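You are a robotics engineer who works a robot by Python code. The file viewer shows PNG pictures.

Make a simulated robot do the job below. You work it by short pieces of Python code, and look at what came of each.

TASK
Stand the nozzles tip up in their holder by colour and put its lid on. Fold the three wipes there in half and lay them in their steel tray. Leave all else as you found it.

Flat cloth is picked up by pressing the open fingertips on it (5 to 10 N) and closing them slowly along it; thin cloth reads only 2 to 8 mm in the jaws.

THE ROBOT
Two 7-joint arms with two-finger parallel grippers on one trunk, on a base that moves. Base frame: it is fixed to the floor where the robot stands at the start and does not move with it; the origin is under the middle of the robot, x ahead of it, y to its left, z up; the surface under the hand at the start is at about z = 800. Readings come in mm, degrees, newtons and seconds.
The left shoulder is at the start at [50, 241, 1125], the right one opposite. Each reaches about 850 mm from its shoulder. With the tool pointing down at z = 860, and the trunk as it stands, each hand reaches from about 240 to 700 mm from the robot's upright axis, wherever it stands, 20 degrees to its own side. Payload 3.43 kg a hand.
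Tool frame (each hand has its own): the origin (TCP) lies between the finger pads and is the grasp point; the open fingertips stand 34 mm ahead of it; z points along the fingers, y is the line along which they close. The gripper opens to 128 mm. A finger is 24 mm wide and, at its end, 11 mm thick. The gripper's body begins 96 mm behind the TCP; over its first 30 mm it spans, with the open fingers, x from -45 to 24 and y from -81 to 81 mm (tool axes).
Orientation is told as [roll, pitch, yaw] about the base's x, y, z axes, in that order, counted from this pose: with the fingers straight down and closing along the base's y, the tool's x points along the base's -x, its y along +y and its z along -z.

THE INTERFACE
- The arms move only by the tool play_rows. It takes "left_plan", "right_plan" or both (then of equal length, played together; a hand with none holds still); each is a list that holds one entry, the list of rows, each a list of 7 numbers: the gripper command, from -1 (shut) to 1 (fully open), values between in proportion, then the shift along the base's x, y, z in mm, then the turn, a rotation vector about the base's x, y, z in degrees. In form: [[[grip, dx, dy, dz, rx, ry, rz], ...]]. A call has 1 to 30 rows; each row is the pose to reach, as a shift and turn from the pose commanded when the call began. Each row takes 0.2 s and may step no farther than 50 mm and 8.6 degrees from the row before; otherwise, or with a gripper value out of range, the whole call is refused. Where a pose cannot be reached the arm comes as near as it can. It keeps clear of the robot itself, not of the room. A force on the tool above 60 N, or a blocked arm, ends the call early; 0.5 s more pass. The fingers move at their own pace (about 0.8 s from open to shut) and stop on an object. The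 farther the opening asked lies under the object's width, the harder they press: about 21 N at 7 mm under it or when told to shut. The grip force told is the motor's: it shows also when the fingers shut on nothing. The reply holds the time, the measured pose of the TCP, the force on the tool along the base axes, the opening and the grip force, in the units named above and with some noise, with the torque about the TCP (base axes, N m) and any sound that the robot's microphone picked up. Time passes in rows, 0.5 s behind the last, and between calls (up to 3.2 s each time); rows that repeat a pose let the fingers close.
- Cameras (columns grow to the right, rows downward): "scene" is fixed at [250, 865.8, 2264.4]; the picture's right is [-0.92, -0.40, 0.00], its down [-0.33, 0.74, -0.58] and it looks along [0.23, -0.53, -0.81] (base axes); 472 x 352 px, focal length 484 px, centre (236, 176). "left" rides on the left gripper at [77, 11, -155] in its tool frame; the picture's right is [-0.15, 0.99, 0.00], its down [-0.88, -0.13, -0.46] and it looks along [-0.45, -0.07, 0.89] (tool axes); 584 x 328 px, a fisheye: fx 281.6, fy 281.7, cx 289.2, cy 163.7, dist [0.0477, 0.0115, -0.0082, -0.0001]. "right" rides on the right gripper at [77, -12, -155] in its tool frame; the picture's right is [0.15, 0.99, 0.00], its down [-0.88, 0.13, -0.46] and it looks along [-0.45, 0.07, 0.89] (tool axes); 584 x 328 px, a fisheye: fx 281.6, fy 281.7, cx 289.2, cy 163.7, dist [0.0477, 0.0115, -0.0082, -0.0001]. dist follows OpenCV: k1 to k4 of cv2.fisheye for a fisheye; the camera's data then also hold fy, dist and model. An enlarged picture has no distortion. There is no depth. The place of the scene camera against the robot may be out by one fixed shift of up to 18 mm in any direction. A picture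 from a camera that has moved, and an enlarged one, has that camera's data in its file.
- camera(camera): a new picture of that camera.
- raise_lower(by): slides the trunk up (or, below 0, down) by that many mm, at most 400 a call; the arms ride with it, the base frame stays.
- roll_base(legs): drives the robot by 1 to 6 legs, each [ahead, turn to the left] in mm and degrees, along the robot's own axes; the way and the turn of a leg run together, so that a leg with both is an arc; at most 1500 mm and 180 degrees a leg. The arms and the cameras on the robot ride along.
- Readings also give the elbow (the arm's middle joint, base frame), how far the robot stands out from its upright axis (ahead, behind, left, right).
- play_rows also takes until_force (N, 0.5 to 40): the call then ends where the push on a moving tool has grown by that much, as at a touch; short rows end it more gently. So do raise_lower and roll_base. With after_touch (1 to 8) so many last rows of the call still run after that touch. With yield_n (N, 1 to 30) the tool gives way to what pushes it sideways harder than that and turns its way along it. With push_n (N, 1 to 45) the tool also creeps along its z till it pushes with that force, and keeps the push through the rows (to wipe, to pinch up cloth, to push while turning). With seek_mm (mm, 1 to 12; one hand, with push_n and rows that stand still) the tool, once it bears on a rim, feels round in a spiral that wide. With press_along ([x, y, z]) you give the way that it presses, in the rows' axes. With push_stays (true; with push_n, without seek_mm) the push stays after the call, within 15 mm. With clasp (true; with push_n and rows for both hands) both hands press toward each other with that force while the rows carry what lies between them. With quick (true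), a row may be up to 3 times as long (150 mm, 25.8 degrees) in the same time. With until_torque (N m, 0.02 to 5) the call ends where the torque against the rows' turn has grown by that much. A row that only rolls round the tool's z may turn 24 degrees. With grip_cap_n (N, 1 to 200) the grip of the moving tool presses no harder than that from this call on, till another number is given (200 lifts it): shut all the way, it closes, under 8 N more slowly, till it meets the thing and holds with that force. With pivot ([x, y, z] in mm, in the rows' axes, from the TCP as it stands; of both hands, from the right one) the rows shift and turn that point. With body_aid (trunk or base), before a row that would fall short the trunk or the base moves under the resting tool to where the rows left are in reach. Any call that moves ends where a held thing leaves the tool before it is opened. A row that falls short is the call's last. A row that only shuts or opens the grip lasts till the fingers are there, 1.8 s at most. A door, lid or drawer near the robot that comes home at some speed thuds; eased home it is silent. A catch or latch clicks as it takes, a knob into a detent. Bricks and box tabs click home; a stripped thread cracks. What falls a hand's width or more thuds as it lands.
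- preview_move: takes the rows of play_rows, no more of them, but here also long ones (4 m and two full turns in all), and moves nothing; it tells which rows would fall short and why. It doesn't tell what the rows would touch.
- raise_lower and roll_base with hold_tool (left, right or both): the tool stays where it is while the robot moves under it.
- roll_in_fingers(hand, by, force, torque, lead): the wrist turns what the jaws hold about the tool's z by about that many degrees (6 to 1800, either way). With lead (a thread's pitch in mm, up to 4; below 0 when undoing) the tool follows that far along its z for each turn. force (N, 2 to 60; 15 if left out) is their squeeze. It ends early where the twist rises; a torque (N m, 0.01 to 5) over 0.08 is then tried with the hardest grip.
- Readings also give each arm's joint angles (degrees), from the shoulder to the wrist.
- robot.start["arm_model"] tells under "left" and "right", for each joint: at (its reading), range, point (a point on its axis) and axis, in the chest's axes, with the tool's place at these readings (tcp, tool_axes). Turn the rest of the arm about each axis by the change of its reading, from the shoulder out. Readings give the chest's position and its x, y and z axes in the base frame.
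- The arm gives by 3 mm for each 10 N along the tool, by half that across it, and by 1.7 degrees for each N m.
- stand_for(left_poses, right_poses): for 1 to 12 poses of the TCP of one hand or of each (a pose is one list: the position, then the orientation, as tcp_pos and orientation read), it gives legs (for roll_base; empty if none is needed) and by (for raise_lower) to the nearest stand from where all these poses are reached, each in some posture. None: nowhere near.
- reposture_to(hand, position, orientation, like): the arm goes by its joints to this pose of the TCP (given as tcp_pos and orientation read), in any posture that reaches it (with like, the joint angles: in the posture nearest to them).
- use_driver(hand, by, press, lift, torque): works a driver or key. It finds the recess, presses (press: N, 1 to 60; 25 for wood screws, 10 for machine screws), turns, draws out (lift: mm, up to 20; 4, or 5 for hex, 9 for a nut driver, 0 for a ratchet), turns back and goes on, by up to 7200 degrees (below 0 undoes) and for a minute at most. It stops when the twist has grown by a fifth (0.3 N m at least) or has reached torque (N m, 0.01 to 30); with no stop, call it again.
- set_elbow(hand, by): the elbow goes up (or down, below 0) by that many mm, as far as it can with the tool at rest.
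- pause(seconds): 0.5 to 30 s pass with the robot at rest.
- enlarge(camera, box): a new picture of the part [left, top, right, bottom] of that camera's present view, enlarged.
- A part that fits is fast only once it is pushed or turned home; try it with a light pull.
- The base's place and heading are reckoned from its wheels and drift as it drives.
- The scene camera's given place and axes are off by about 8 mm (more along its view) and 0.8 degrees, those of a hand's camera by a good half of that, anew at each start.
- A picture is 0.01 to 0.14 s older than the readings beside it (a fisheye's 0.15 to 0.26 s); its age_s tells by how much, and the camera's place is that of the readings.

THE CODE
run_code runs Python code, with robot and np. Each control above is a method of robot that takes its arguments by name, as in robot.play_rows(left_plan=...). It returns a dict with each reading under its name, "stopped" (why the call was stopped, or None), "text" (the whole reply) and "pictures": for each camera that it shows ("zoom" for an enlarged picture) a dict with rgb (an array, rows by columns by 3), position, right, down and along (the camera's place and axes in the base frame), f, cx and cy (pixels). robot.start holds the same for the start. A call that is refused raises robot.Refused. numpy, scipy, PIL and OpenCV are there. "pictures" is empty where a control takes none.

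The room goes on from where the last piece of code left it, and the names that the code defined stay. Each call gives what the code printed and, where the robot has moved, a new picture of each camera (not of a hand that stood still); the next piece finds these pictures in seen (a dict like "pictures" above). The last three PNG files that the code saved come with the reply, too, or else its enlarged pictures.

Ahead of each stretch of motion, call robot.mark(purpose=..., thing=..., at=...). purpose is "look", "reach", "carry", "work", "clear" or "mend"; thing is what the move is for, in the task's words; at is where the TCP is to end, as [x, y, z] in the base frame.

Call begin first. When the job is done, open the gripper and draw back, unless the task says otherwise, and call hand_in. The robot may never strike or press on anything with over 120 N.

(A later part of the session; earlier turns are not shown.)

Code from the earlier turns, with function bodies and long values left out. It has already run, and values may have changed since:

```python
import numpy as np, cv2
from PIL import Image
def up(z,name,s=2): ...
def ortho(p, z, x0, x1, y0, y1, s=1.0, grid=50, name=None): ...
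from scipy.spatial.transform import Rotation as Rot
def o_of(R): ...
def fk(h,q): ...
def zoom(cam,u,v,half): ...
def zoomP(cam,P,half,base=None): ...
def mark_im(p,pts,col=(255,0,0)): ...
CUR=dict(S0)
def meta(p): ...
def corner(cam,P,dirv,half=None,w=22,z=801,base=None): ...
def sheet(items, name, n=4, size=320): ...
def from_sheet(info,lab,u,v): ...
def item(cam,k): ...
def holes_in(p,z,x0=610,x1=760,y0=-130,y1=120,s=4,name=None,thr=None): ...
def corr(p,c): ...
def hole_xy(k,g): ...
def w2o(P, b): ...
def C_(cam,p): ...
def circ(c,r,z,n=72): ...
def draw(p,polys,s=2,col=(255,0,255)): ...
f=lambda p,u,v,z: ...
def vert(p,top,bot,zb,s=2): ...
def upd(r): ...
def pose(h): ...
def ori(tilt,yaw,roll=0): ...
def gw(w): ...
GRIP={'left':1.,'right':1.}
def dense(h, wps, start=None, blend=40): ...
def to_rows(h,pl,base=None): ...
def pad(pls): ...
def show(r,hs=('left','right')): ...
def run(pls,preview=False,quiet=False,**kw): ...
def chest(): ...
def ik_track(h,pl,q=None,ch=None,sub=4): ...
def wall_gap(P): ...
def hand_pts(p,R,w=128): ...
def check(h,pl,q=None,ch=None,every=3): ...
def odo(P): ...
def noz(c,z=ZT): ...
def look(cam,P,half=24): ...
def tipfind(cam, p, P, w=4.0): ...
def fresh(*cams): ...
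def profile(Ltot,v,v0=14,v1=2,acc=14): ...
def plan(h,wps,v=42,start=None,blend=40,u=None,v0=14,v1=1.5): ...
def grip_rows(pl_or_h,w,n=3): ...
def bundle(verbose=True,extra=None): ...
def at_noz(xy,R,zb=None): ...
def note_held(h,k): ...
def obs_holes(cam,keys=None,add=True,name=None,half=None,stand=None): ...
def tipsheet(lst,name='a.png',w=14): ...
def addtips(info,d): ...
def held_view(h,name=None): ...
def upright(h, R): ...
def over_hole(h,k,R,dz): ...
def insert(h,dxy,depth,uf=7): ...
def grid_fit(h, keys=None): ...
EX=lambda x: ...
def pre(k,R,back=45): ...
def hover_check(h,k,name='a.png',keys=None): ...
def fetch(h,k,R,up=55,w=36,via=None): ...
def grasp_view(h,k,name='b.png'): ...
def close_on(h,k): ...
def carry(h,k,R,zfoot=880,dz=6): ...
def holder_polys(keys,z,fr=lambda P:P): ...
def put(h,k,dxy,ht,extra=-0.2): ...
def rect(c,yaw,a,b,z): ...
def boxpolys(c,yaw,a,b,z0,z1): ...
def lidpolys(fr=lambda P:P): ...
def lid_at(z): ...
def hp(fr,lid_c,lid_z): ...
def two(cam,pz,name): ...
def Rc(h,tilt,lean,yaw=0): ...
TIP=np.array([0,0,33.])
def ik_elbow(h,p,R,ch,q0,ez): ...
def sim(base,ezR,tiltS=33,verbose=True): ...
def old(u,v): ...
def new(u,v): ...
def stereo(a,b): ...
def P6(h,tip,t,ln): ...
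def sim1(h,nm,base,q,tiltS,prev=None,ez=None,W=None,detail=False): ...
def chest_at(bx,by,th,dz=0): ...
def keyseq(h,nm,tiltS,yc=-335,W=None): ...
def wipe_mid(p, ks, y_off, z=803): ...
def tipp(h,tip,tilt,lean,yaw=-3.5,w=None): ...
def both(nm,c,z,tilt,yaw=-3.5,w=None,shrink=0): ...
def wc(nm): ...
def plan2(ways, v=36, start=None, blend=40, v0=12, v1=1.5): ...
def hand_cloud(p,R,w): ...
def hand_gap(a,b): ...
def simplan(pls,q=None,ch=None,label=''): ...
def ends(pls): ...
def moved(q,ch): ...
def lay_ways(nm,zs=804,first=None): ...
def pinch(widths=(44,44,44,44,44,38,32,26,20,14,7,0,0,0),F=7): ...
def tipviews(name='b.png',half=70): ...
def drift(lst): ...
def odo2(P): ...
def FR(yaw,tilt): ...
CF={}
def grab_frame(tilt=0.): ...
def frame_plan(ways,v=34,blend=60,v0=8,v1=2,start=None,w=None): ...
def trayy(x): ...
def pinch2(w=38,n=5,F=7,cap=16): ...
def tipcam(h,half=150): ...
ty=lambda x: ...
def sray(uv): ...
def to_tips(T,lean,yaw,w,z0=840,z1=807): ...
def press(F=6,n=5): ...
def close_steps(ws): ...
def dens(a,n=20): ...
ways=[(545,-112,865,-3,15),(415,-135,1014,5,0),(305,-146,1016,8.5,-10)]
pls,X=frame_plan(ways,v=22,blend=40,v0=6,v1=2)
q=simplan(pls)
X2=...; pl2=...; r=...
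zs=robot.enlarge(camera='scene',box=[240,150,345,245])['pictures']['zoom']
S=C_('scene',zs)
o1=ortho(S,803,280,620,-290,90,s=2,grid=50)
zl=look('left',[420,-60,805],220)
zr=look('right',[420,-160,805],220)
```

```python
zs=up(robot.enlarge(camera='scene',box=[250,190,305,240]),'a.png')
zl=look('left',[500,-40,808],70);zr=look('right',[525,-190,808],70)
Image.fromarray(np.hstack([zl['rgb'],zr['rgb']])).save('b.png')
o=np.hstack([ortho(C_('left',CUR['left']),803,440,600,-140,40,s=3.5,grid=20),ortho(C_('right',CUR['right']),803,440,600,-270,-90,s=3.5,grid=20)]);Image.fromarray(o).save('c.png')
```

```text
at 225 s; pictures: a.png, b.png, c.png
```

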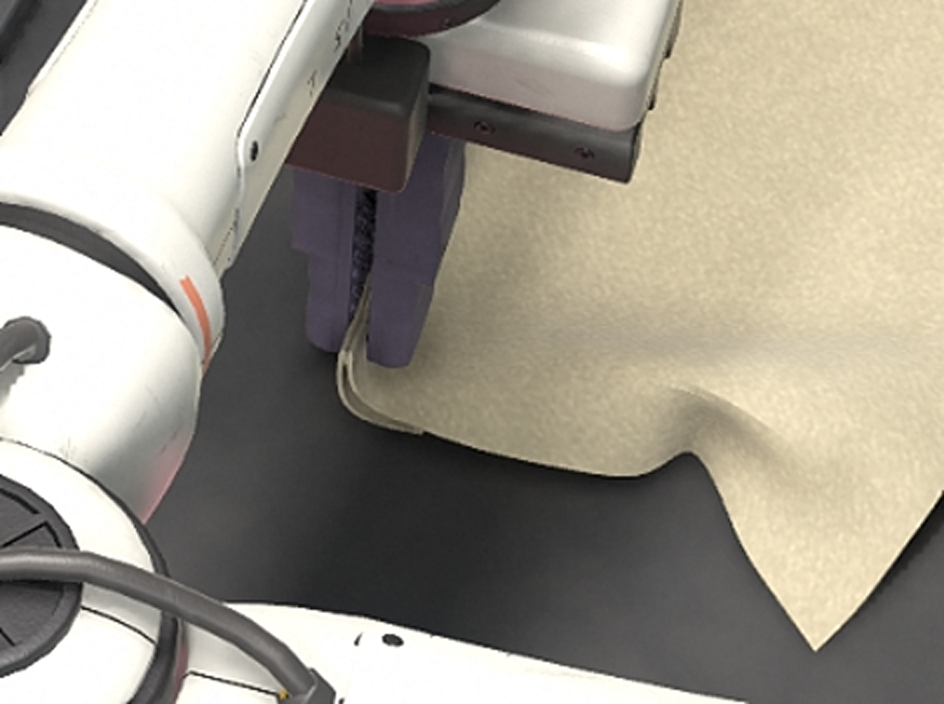

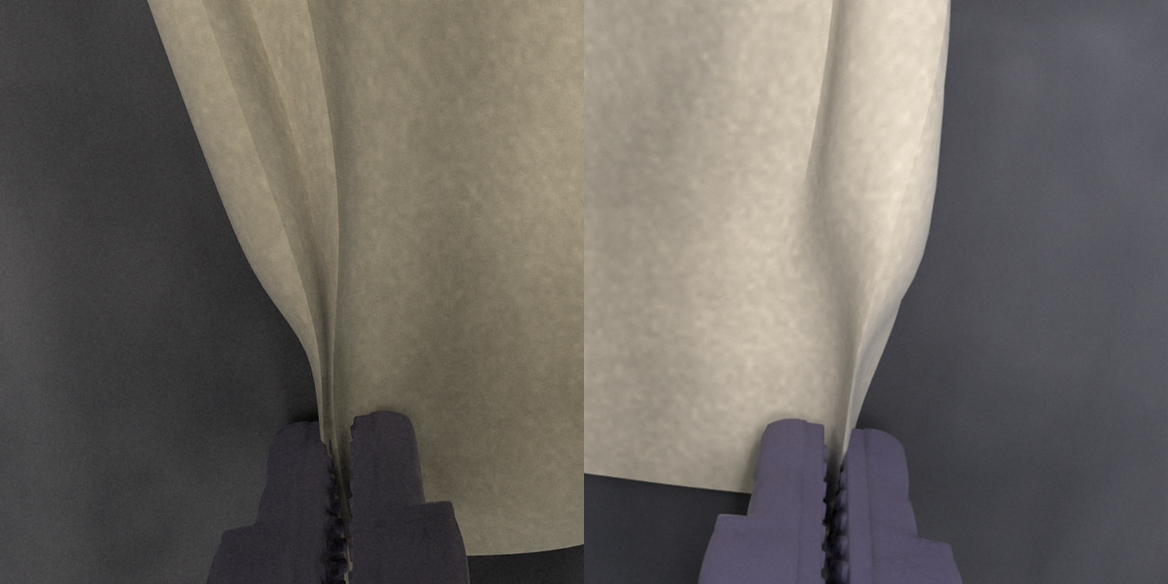

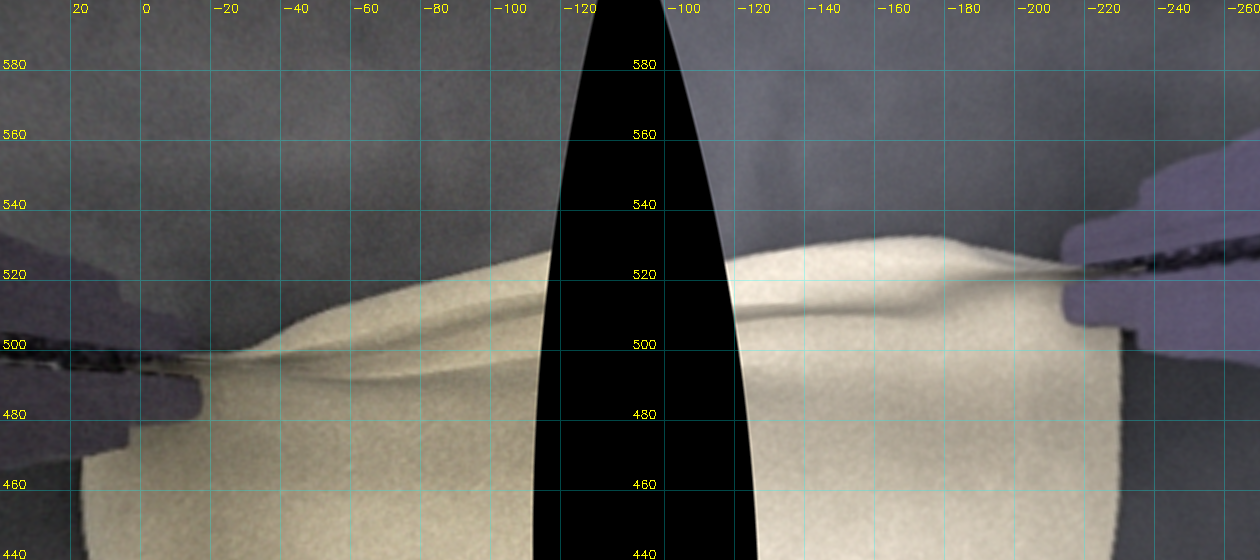

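```python
for tl in (30,40):
    pls,X=frame_plan([(519,-116,840,3.5,tl)],v=22,v0=8,v1=3)
    print(tl,len(X));q=simplan(pls)
    for h in pls: p,R,_=pls[h][-1];print(h,p+R@TIP)
    pl2,X2=frame_plan([(500,-117,813,3.5,tl-5),(502,-117,806,3.5,0)],v=16,blend=10,v0=5,start=X[-1]);simplan(pl2,q=q)
```

```text
30 8
 left 8 rows err 0.3 elbow gap 759 (row 7) end [ 489.  261. 1156.] hand gap 443 qmin [  92.   35. -107.  106. -115.   80.    8.] qmax [  97.   41. -101.  122.  -92.   88.   26.]
 right 8 rows err 0.2 elbow gap 61 (row 7) end [ 167. -423. 1146.] hand gap 264 qmin [  91.    6. -106.   60. -110.   53.  -63.] qmax [  95.   24. -103.   96.  -83.   76.  -31.]
    hands apart 18
left [512.25  -8.72 840.33]
right [ 525.75 -223.28  839.67]
 left 11 rows err 0.3 elbow gap 759 (row 1) end [ 487.  288. 1128.] hand gap 443 qmin [  91.   35. -108.  102. -115.   79.   -2.] qmax [  97.   40. -101.  122.  -88.   88.   26.]
 right 11 rows err 0.2 elbow gap 61 (row 0) end [ 233. -340. 1130.] hand gap 264 qmin [  91.    5. -107.   59. -110.   53.  -60.] qmax [  95.   24. -104.   96.  -81.   78.  -32.]
    hands apart 18
40 10
 left 10 rows err 0.3 elbow gap 731 (row 9) end [ 490.  233. 1154.] hand gap 439 qmin [  92.   30. -112.  106. -125.   80.    8.] qmax [  97.   41. -101.  126.  -92.   94.   36.]
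 right 10 rows err 0.1 elbow gap 42 (row 9) end [ 146. -441. 1127.] hand gap 259 qmin [  91.    6. -107.   60. -130.   49.  -63.] qmax [  94.   30. -103.  105.  -83.   76.  -19.]
    hands apart 18
left [512.19  -8.72 840.29]
right [ 525.81 -223.28  839.71]
 left 14 rows err 0.3 elbow gap 731 (row 1) end [ 487.  288. 1129.] hand gap 439 qmin [  91.   30. -112.  102. -125.   79.   -2.] qmax [  96.   40. -101.  126.  -88.   94.   36.]
 right 14 rows err 0.2 elbow gap 42 (row 0) end [ 233. -340. 1130.] hand gap 259 qmin [  91.    5. -108.   59. -129.   49.  -60.] qmax [  93.   29. -104.  105.  -81.   78.  -19.]
    hands apart 18
at 225 s; pictures: none, as the robot has not moved
```

```python
pls,X=frame_plan([(519,-116,838,3.5,35)],v=22,v0=8,v1=3)
robot.mark(purpose='mend',thing='cream wipe',at=[500,-117,865])
r=run(pls);CF['now']=X[-1]
fresh('scene','left','right')
zs=up(robot.enlarge(camera='scene',box=[245,170,330,240]),'a.png')
zl=look('left',[500,-50,825],110);zr=look('right',[520,-180,825],110)
Image.fromarray(np.hstack([zl['rgb'],zr['rgb']])).save('b.png')
```

```text
stopped: None | t 227.1
  left [494.0, -9.8, 864.5] [-31.3, -1.8, 90.5] F [1.7, -1.5, 0.7] w 3.8 gf 16.4 elbow [491.0, 244.0, 1156.0] q [97.1, 31.9, -110.3, 123.6, -120.4, 90.7, 32.3]
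  right [507.2, -226.0, 862.8] [34.9, 5.4, -92.8] F [-1.5, -1.4, 0.2] w 2.6 gf 20.8 elbow [159.0, -431.0, 1144.0] q [94.3, 26.5, -108.6, 100.7, -119.5, 49.1, -24.1]
    left joints allow a turn about the tool's z of: [220.0, -160.0]
    right joints allow a turn about the tool's z of: [250.0, -180.0]
    robot x, y, heading: [24.7, 41.3, -26.9]
    chest position: [26.4, 45.2, 1128.9]
at 228 s; pictures: scene, right, left, a.png, b.png
```

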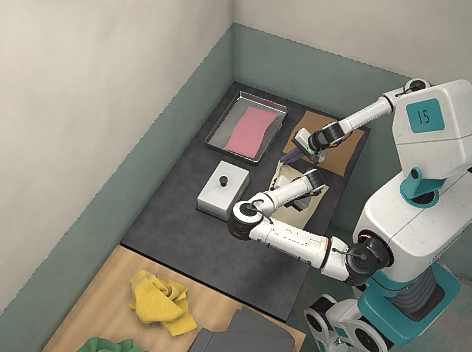

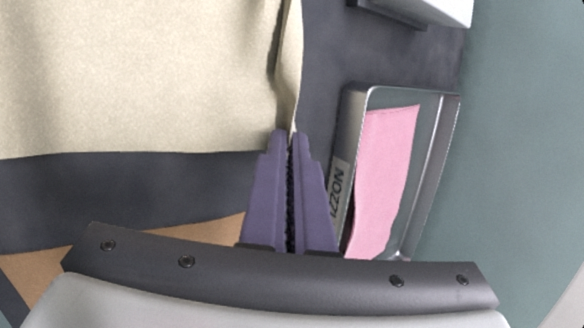

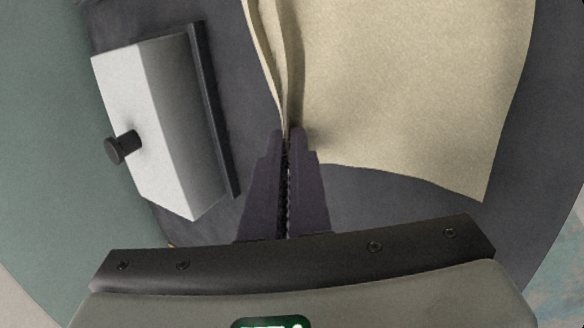

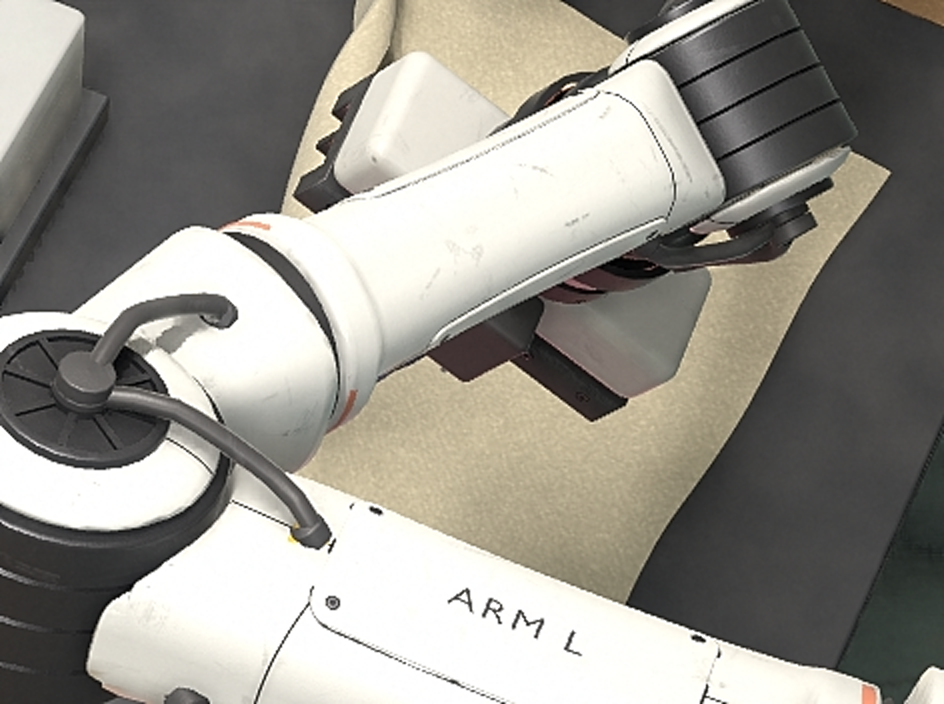

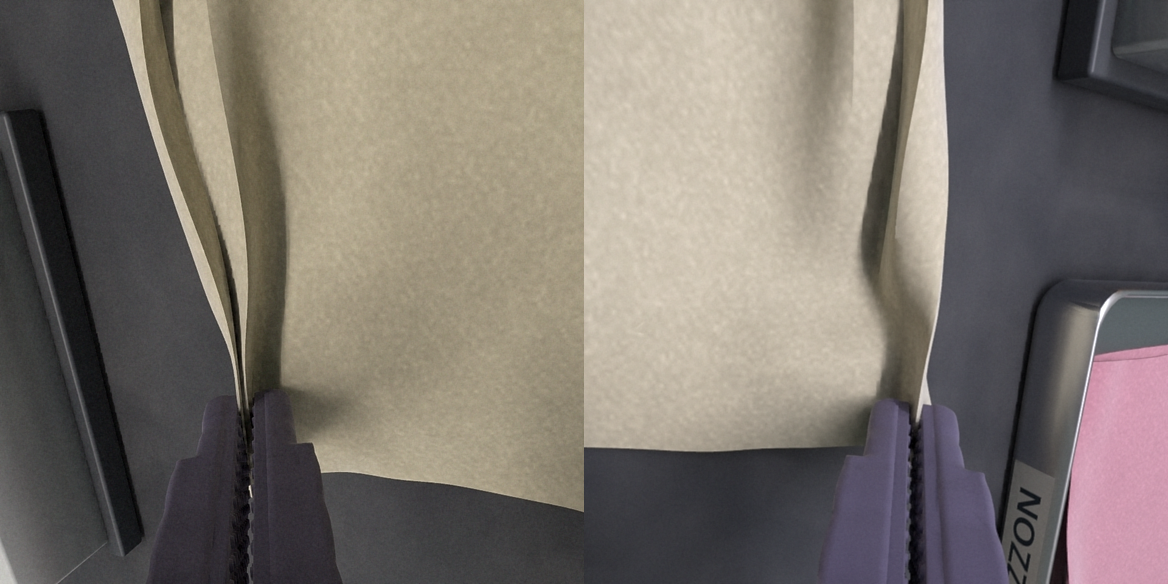

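```python
pls,X=frame_plan([(516,-116,829,3.5,35),(495,-117,812,3.5,28),(495,-117,806.5,3.5,2)],v=16,blend=10,v0=6,v1=3)
print(X.round(1));simplan(pls)
robot.mark(purpose='mend',thing='cream wipe',at=[494,-117,839])
r=run(pls);CF['now']=X[-1]
fresh('scene','left','right')
zs=up(robot.enlarge(camera='scene',box=[245,170,330,240]),'a.png')
zl=look('left',[490,-50,808],110);zr=look('right',[505,-180,808],110)
Image.fromarray(np.hstack([zl['rgb'],zr['rgb']])).save('b.png')
```

```text
[[ 517.2 -116.   832.6    3.5   35. ]
 [ 510.3 -116.3  824.4    3.5   33.1]
 [ 502.1 -116.7  817.7    3.5   30.4]
 [ 495.8 -117.   812.5    3.5   27.4]
 [ 495.  -117.   811.1    3.5   23.7]
 [ 495.  -117.   810.3    3.5   19.9]
 [ 495.  -117.   809.5    3.5   16. ]
 [ 495.  -117.   808.7    3.5   12.2]
 [ 495.  -117.   807.9    3.5    8.4]
 [ 495.  -117.   807.1    3.5    4.6]
 [ 495.  -117.   806.7    3.5    2.7]
 [ 495.  -117.   806.5    3.5    2. ]]
 left 12 rows err 0.1 elbow gap 743 (row 0) end [ 488.  288. 1132.] hand gap 441 qmin [  92.   32. -111.  105. -121.   79.    2.] qmax [  97.   40. -102.  124.  -90.   90.   32.]
 right 12 rows err 0.2 elbow gap 52 (row 0) end [ 225. -355. 1138.] hand gap 261 qmin [  93.    8. -110.   66. -120.   49.  -56.] qmax [  95.   27. -106.  101.  -81.   75.  -23.]
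    hands apart 18
stopped: None | t 230.6
  left [489.4, -9.6, 839.6] [1.6, 0.9, 89.6] F [-0.5, -0.7, 1.1] w 3.8 gf 17.1 elbow [487.0, 289.0, 1133.0] q [91.9, 40.6, -102.2, 105.5, -89.9, 78.1, 1.4]
  right [499.7, -224.5, 838.6] [2.2, 1.2, -94.3] F [-1.3, 0.9, 0.9] w 2.6 gf 20.7 elbow [225.0, -355.1, 1139.0] q [92.8, 7.9, -106.0, 65.8, -81.1, 74.5, -56.4]
    left joints allow a turn about the tool's z of: [170.0, -170.0]
    right joints allow a turn about the tool's z of: [230.0, -110.0]
    robot x, y, heading: [24.7, 41.3, -26.9]
    chest position: [26.4, 45.3, 1128.8]
at 231 s; pictures: scene, right, left, a.png, b.png
```

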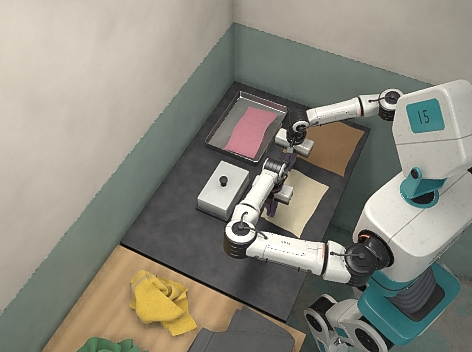

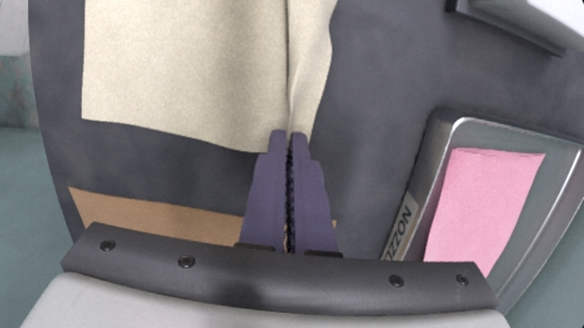

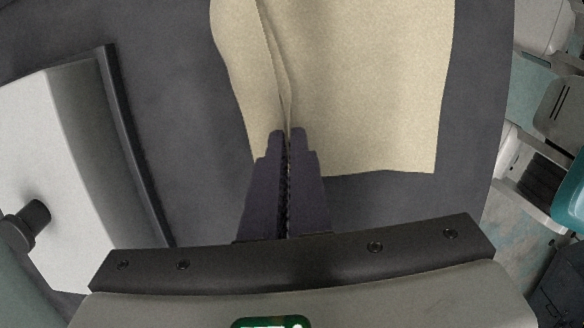

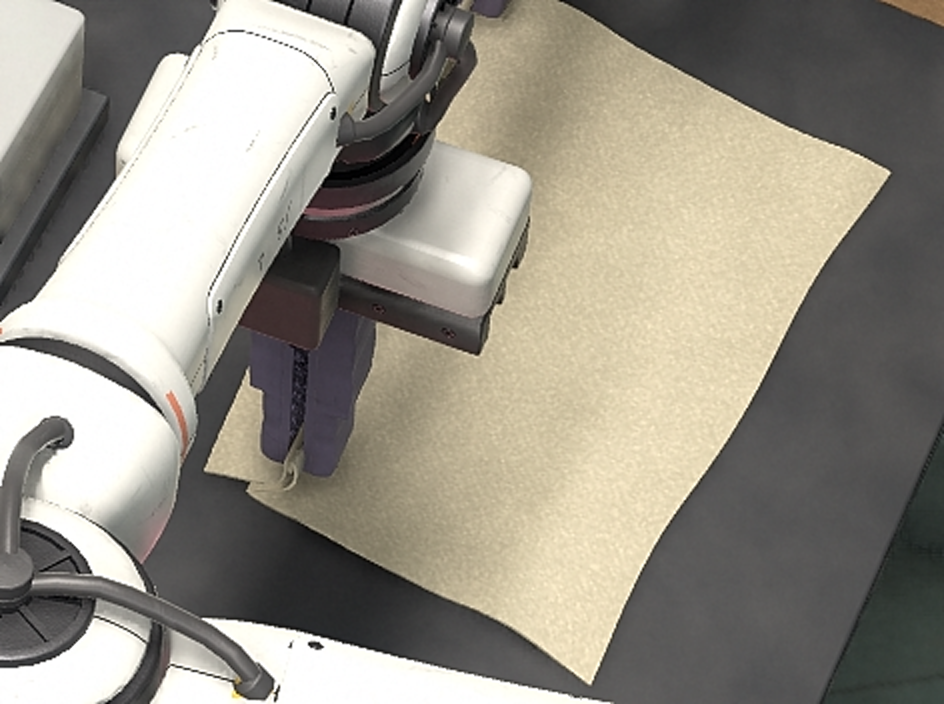

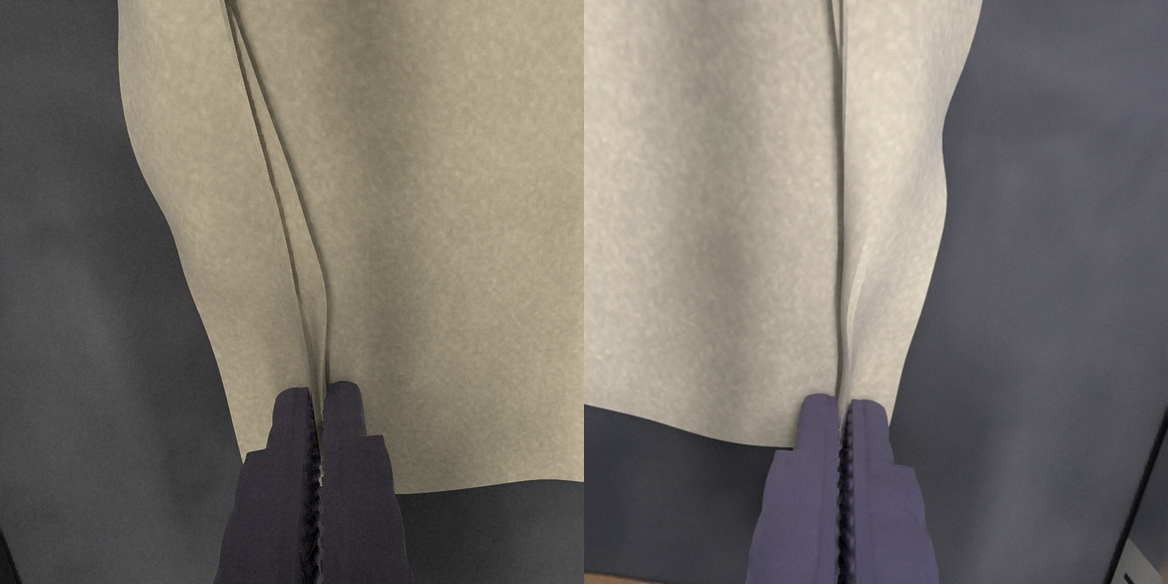

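```python
pls,X=frame_plan([(525,-115,805.5,5,2)],v=8,v0=5,v1=2)
print(len(X));simplan(pls)
robot.mark(purpose='mend',thing='cream wipe',at=[524,-115,838])
r=run(pls);CF['now']=X[-1]
fresh('scene','left','right')
zs=up(robot.enlarge(camera='scene',box=[245,170,330,240]),'a.png')
zl=look('left',[510,-50,808],110);zr=look('right',[530,-180,808],110)
Image.fromarray(np.hstack([zl['rgb'],zr['rgb']])).save('b.png')
```

```text
6
 left 6 rows err 0.1 elbow gap 786 (row 5) end [ 488.  288. 1132.] hand gap 451 qmin [  92.   40. -102.  100.  -90.   78.   -2.] qmax [  92.   40. -102.  105.  -89.   78.    1.]
 right 6 rows err 0.3 elbow gap 136 (row 0) end [ 243. -321. 1128.] hand gap 278 qmin [  91.    1. -106.   51.  -81.   75.  -65.] qmax [  93.    7. -105.   64.  -80.   76.  -57.]
    hands apart 18
stopped: None | t 232.4
  left [516.2, -7.2, 839.6] [1.5, 0.3, 91.0] F [-0.1, -2.5, 1.1] w 3.8 gf 16.7 elbow [488.0, 287.0, 1132.0] q [91.7, 40.2, -101.9, 100.2, -89.1, 78.9, -2.1]
  right [533.7, -222.9, 838.4] [2.1, 1.4, -93.3] F [-0.5, 0.7, 1.3] w 2.6 gf 20.6 elbow [244.0, -320.0, 1127.0] q [90.7, 0.6, -104.7, 50.7, -79.7, 76.7, -64.9]
    left joints allow a turn about the tool's z of: [170.0, -170.0]
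    right joints allow a turn about the tool's z of: [240.0, -100.0]
    robot x, y, heading: [24.7, 41.3, -26.9]
    chest position: [26.2, 45.2, 1128.7]
at 232 s; pictures: scene, right, left, a.png, b.png
```

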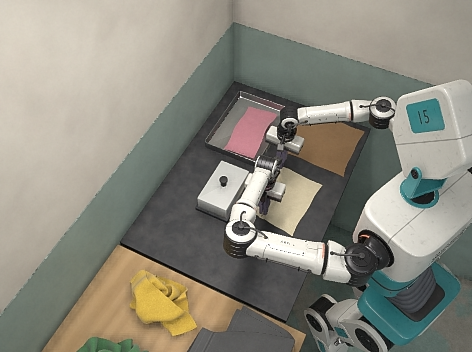

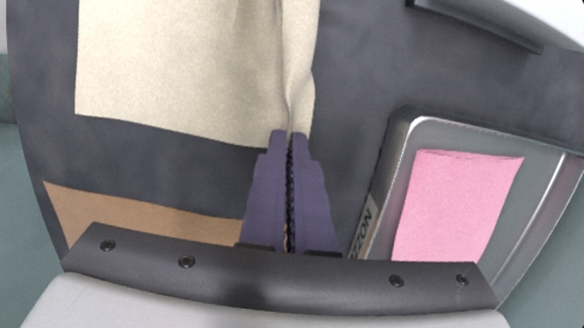

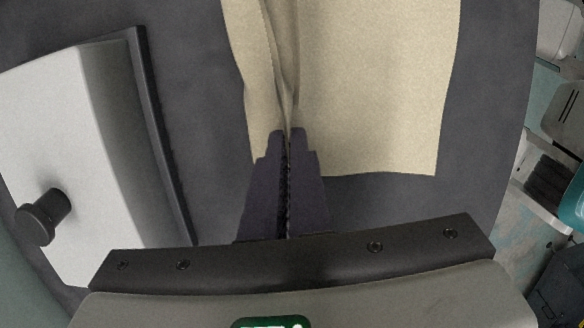

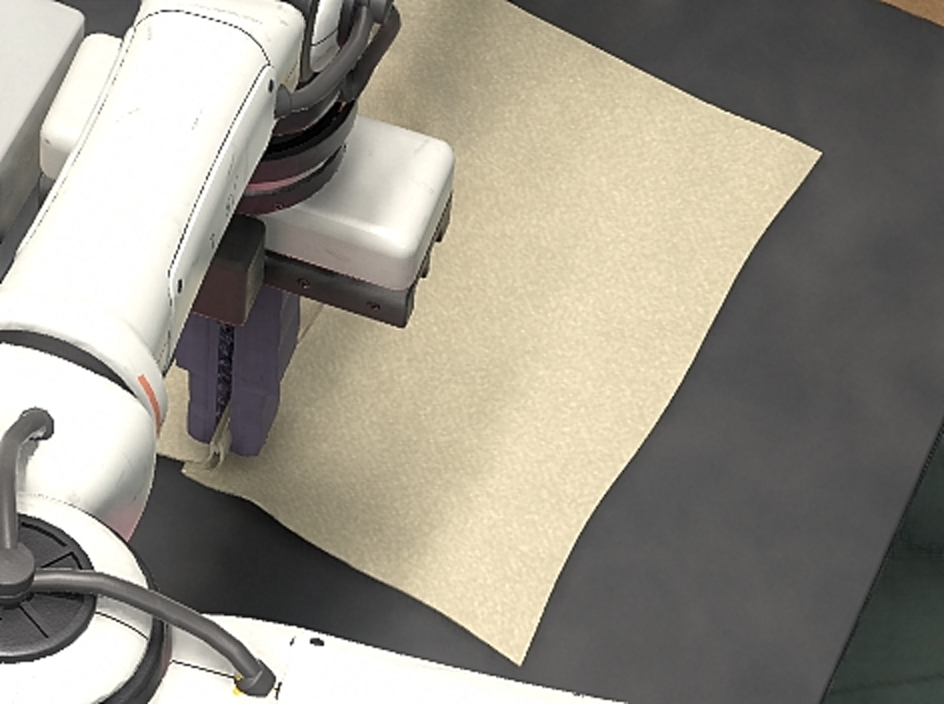

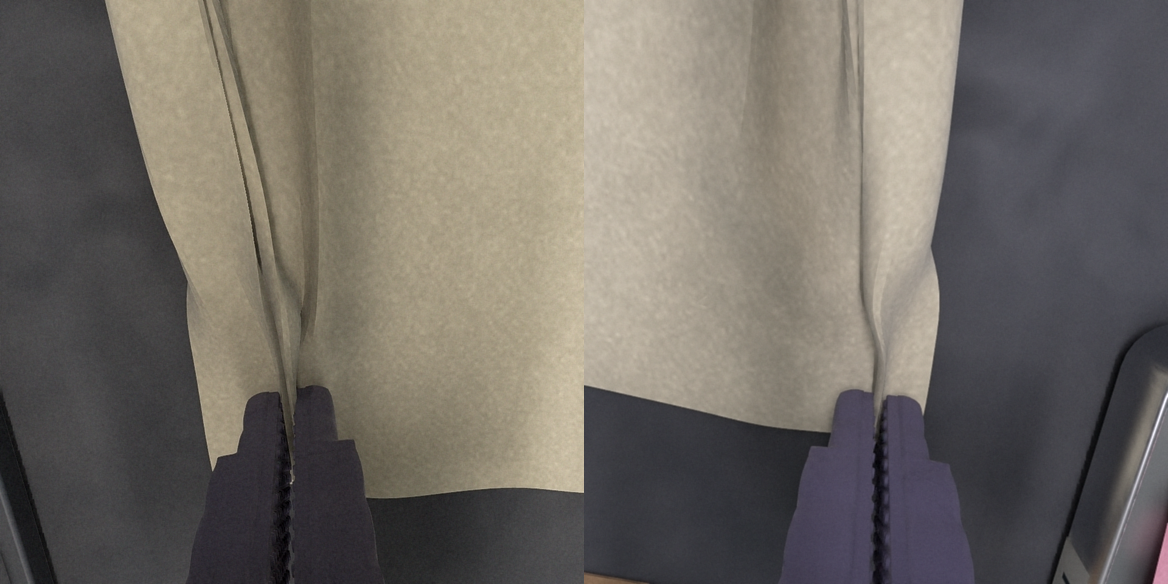

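```python
def shifted(h,s,w,dz=0):
    p,R=pose(h);d=R[:,1].copy();d[2]=0;d/=np.linalg.norm(d)
    if d[0]<0:d=-d
    return (p+d*s+[0,0,dz],R,gw(w))
robot.mark(purpose='mend',thing='cream wipe',at=[527,-115,839])
pls={'left':[shifted('left',s,w,0.5) for s,w in [(1,12),(2,19),(3,26),(3,26)]],'right':[shifted('right',s,w,0.5) for s,w in [(0,13),(0,13),(0,13),(0,13)]]}
r=run(pls)
fresh('scene','left','right')
zs=up(robot.enlarge(camera='scene',box=[245,170,330,240]),'a.png')
zl=look('left',[520,-50,808],110);zr=look('right',[535,-180,808],110)
Image.fromarray(np.hstack([zl['rgb'],zr['rgb']])).save('b.png')
o=np.hstack([ortho(C_('left',CUR['left']),803,460,620,-140,40,s=3.5,grid=20),ortho(C_('right',CUR['right']),803,460,620,-270,-90,s=3.5,grid=20)]);Image.fromarray(o).save('c.png')
```

```text
stopped: None | t 233.4
  left [519.6, -7.7, 839.9] [1.5, 0.2, 91.5] F [2.2, 0.6, 0.3] w 25.6 gf 0.0 elbow [488.0, 286.1, 1132.0] q [91.7, 40.1, -101.8, 99.5, -89.0, 79.0, -2.2]
  right [533.7, -223.1, 838.4] [2.1, 1.4, -93.3] F [-0.3, 0.5, 1.0] w 13.4 gf 0.1 elbow [243.0, -320.0, 1127.0] q [90.7, 0.6, -104.7, 50.8, -79.7, 76.7, -64.8]
    left joints allow a turn about the tool's z of: [170.0, -170.0]
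    right joints allow a turn about the tool's z of: [240.0, -100.0]
    robot x, y, heading: [24.7, 41.3, -26.9]
    chest position: [26.4, 45.2, 1128.7]
at 233 s; pictures: scene, right, left, a.png, b.png, c.png
```

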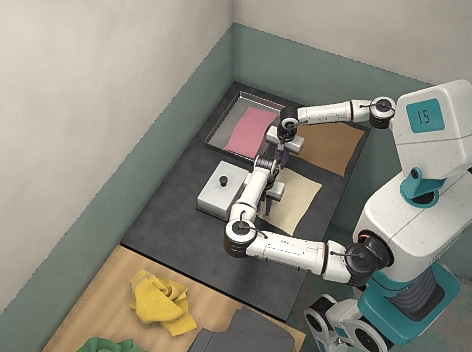

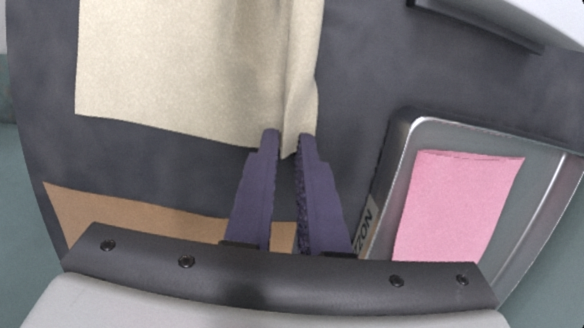

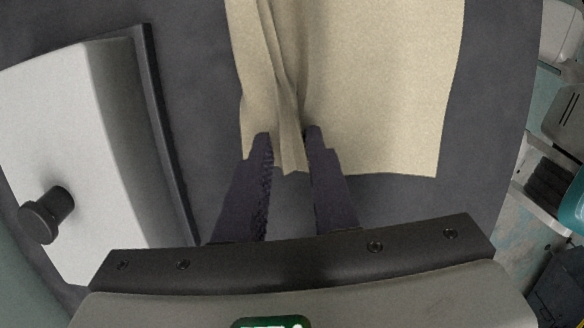

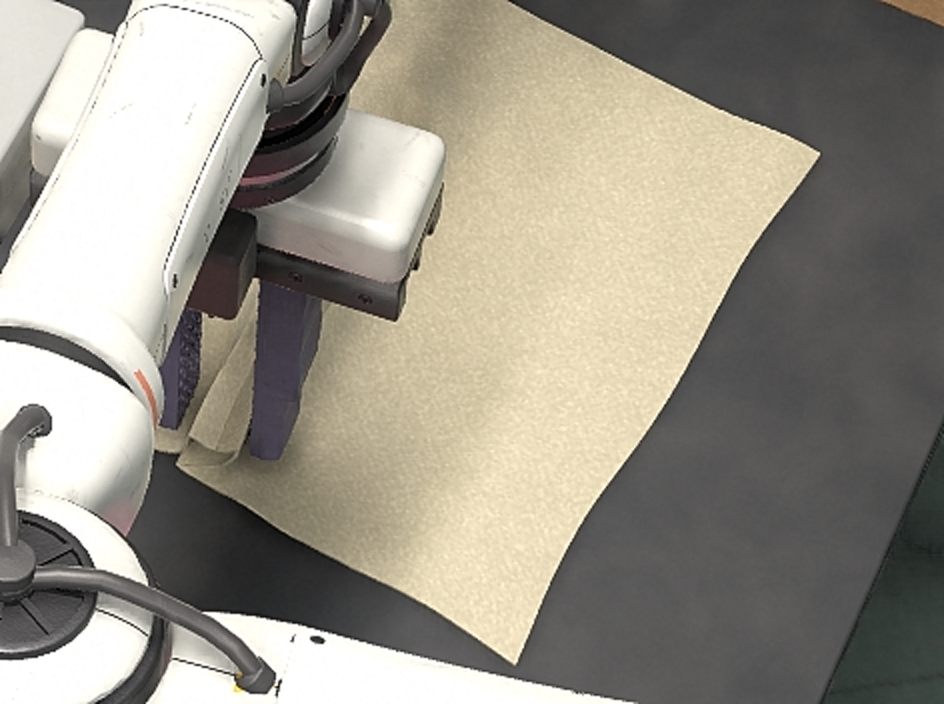

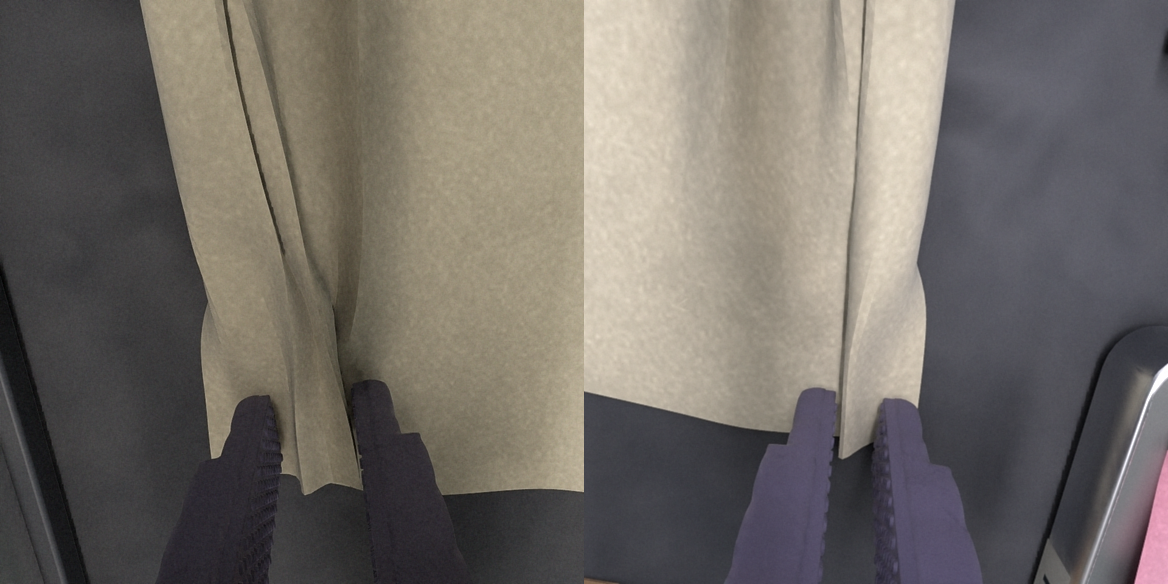

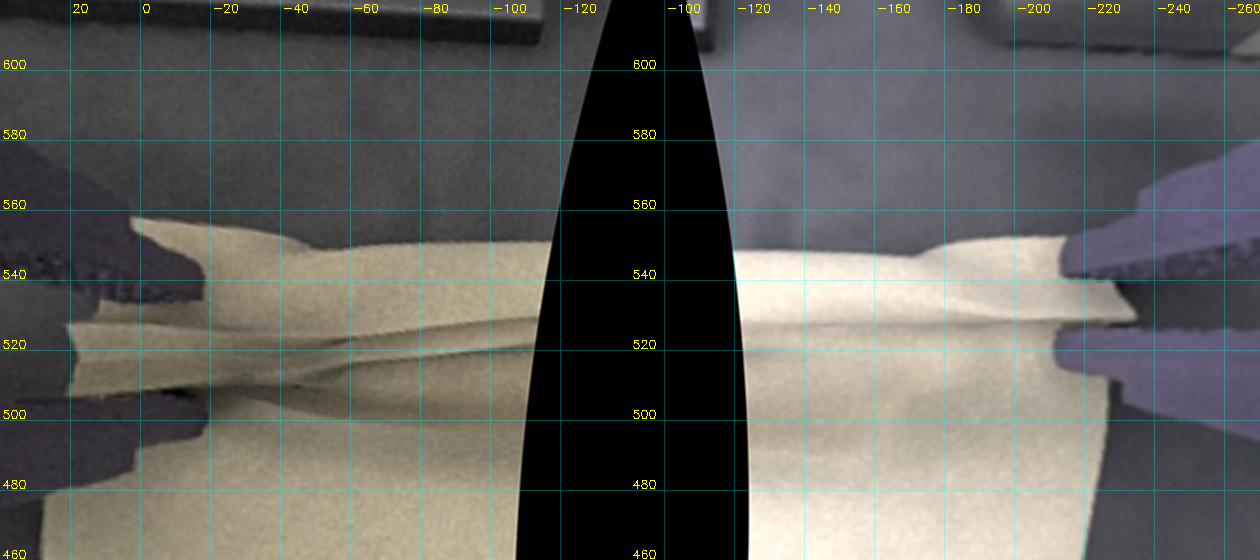

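```python
def levelled(h,dz=0):
    p,R=pose(h);t=p+R@TIP;y=R[:,1];ax=np.cross(y,[0,0,1.]);ax/=np.linalg.norm(ax)
    Rn=Rot.from_rotvec(-ax*np.arcsin(y[2])).as_matrix()@R
    return t-Rn@TIP+[0,0,dz],Rn
for h in ('left','right'):
    p,R=levelled(h);print(h,pose(h)[1][:,1].round(3),R[:,1].round(3))
robot.mark(purpose='mend',thing='cream wipe',at=[543,-115,836])
pls={h:[(*levelled(h,-1.5),GRIP[h])]*4 for h in ('left','right')}
r=run(pls,push_n=6,press_along=[0,0,-1],quiet=True)
for h in pls: p,R=pose(h);print(h,'tip',p+R@TIP,'F',r[h+'_force'],'yz',R[2,1].round(4))
n=8
pls={'left':[shifted('left',10*k/n,26+40*k/n) for k in range(1,n+1)],'right':[shifted('right',12*k/n,13.4+26*k/n) for k in range(1,n+1)]}
r=run(pls)
fresh('scene','left','right')
zs=up(robot.enlarge(camera='scene',box=[245,170,330,240]),'a.png')
o=np.hstack([ortho(C_('left',CUR['left']),803,460,620,-140,40,s=3.5,grid=20),ortho(C_('right',CUR['right']),803,460,620,-270,-90,s=3.5,grid=20)]);Image.fromarray(o).save('c.png')
```

```text
left [-1.   -0.03  0.03] [-1.   -0.03  0.  ]
right [ 1.   -0.06  0.04] [ 1.   -0.06 -0.  ]
left tip [518.68  -7.68 803.2 ] F [0.0, 0.0, 5.7] yz -0.0052
right tip [ 535.07 -222.44  803.61] F [-0.9, 1.0, 6.2] yz 0.0035
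stopped: None | t 236.6
  left [526.6, -7.4, 835.7] [0.2, 0.7, 91.4] F [-2.2, 0.9, 3.8] w 65.3 gf 0.0 elbow [488.0, 287.0, 1130.0] q [91.3, 40.3, -102.1, 99.1, -90.6, 78.1, -2.6]
  right [545.9, -223.3, 835.6] [-0.2, 1.1, -93.3] F [-2.9, 0.2, 2.9] w 39.7 gf 0.4 elbow [256.0, -287.0, 1117.0] q [88.7, -5.9, -104.2, 37.2, -78.3, 80.4, -71.7]
    left joints allow a turn about the tool's z of: [170.0, -170.0]
    right joints allow a turn about the tool's z of: [240.0, -100.0]
    robot x, y, heading: [24.7, 41.3, -26.9]
    chest position: [25.6, 45.3, 1128.7]
at 237 s; pictures: scene, right, left, a.png, c.png
```

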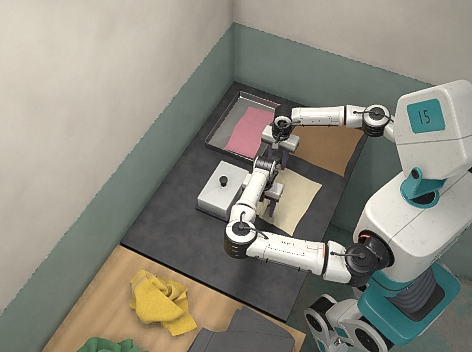

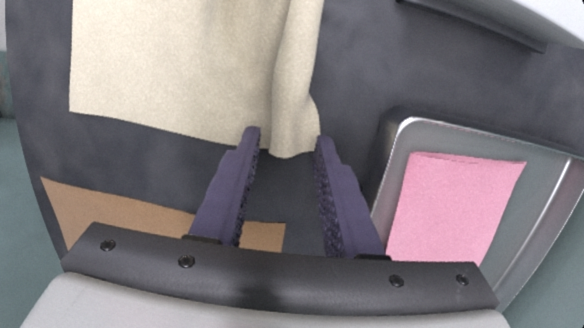

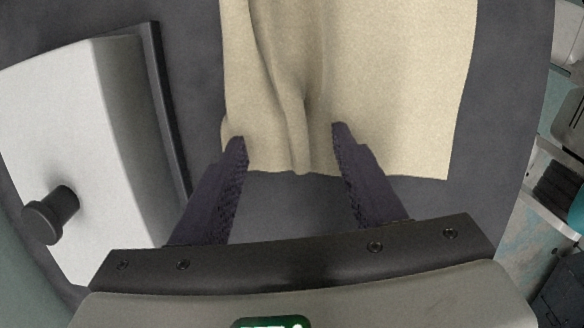

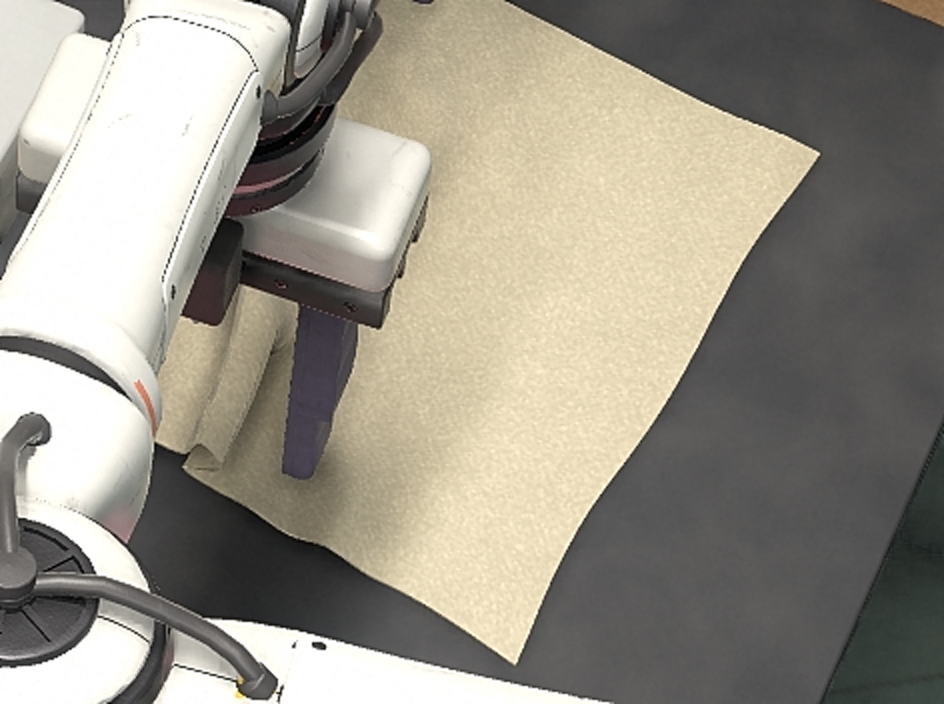

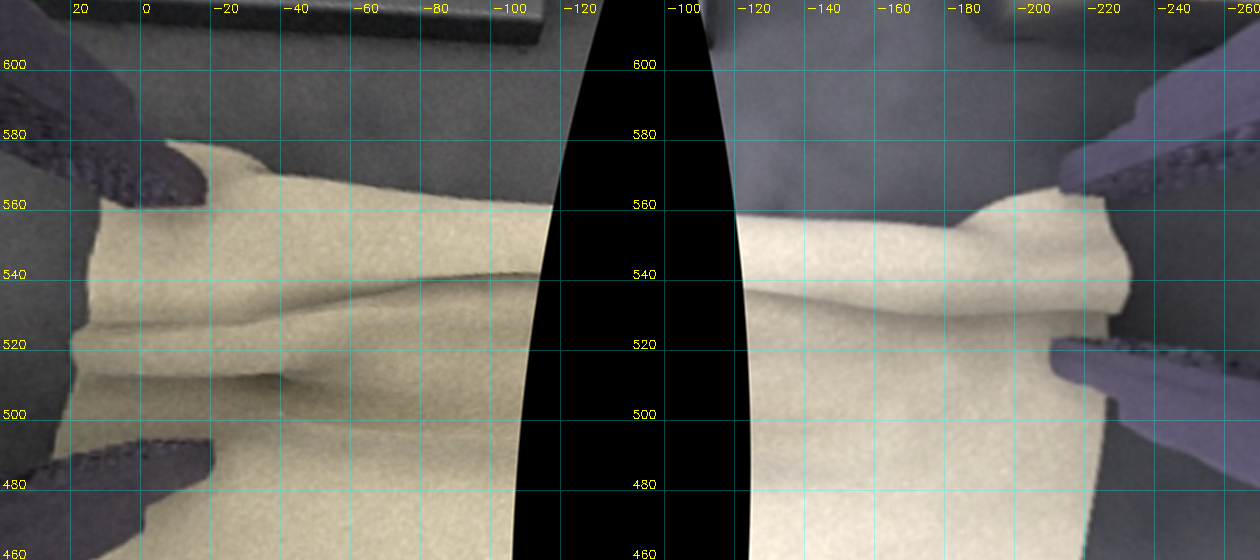

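```python
n=6
pls={'left':[shifted('left',12*k/n,65.3+24*k/n,-0.6) for k in range(1,n+1)]}
r=run(pls)
fresh('scene','left','right')
zs=robot.enlarge(camera='scene',box=[235,150,340,245])['pictures']['zoom']
S=C_('scene',zs)
o1=ortho(S,803,280,620,-290,90,s=2,grid=50)
Image.fromarray(o1).save('a.png')
o=np.hstack([ortho(C_('left',CUR['left']),803,460,620,-140,40,s=3.5,grid=20),ortho(C_('right',CUR['right']),803,460,620,-270,-90,s=3.5,grid=20)]);Image.fromarray(o).save('c.png')
zl=look('left',[480,-80,805],220);zr=look('right',[480,-140,805],220)
Image.fromarray(np.hstack([zl['rgb'],zr['rgb']])).save('b.png')
```

```text
stopped: None | t 238.1
  left [538.4, -6.8, 835.7] [0.2, 0.8, 91.2] F [-3.7, -0.1, 4.5] w 89.0 gf 0.0 elbow [488.0, 287.0, 1129.0] q [91.1, 40.2, -101.8, 96.7, -90.2, 78.1, -5.1]
    left joints allow a turn about the tool's z of: [160.0, -170.0]
    robot x, y, heading: [24.7, 41.3, -26.9]
    chest position: [25.6, 45.3, 1128.8]
at 238 s; pictures: scene, left, a.png, c.png, b.png
```

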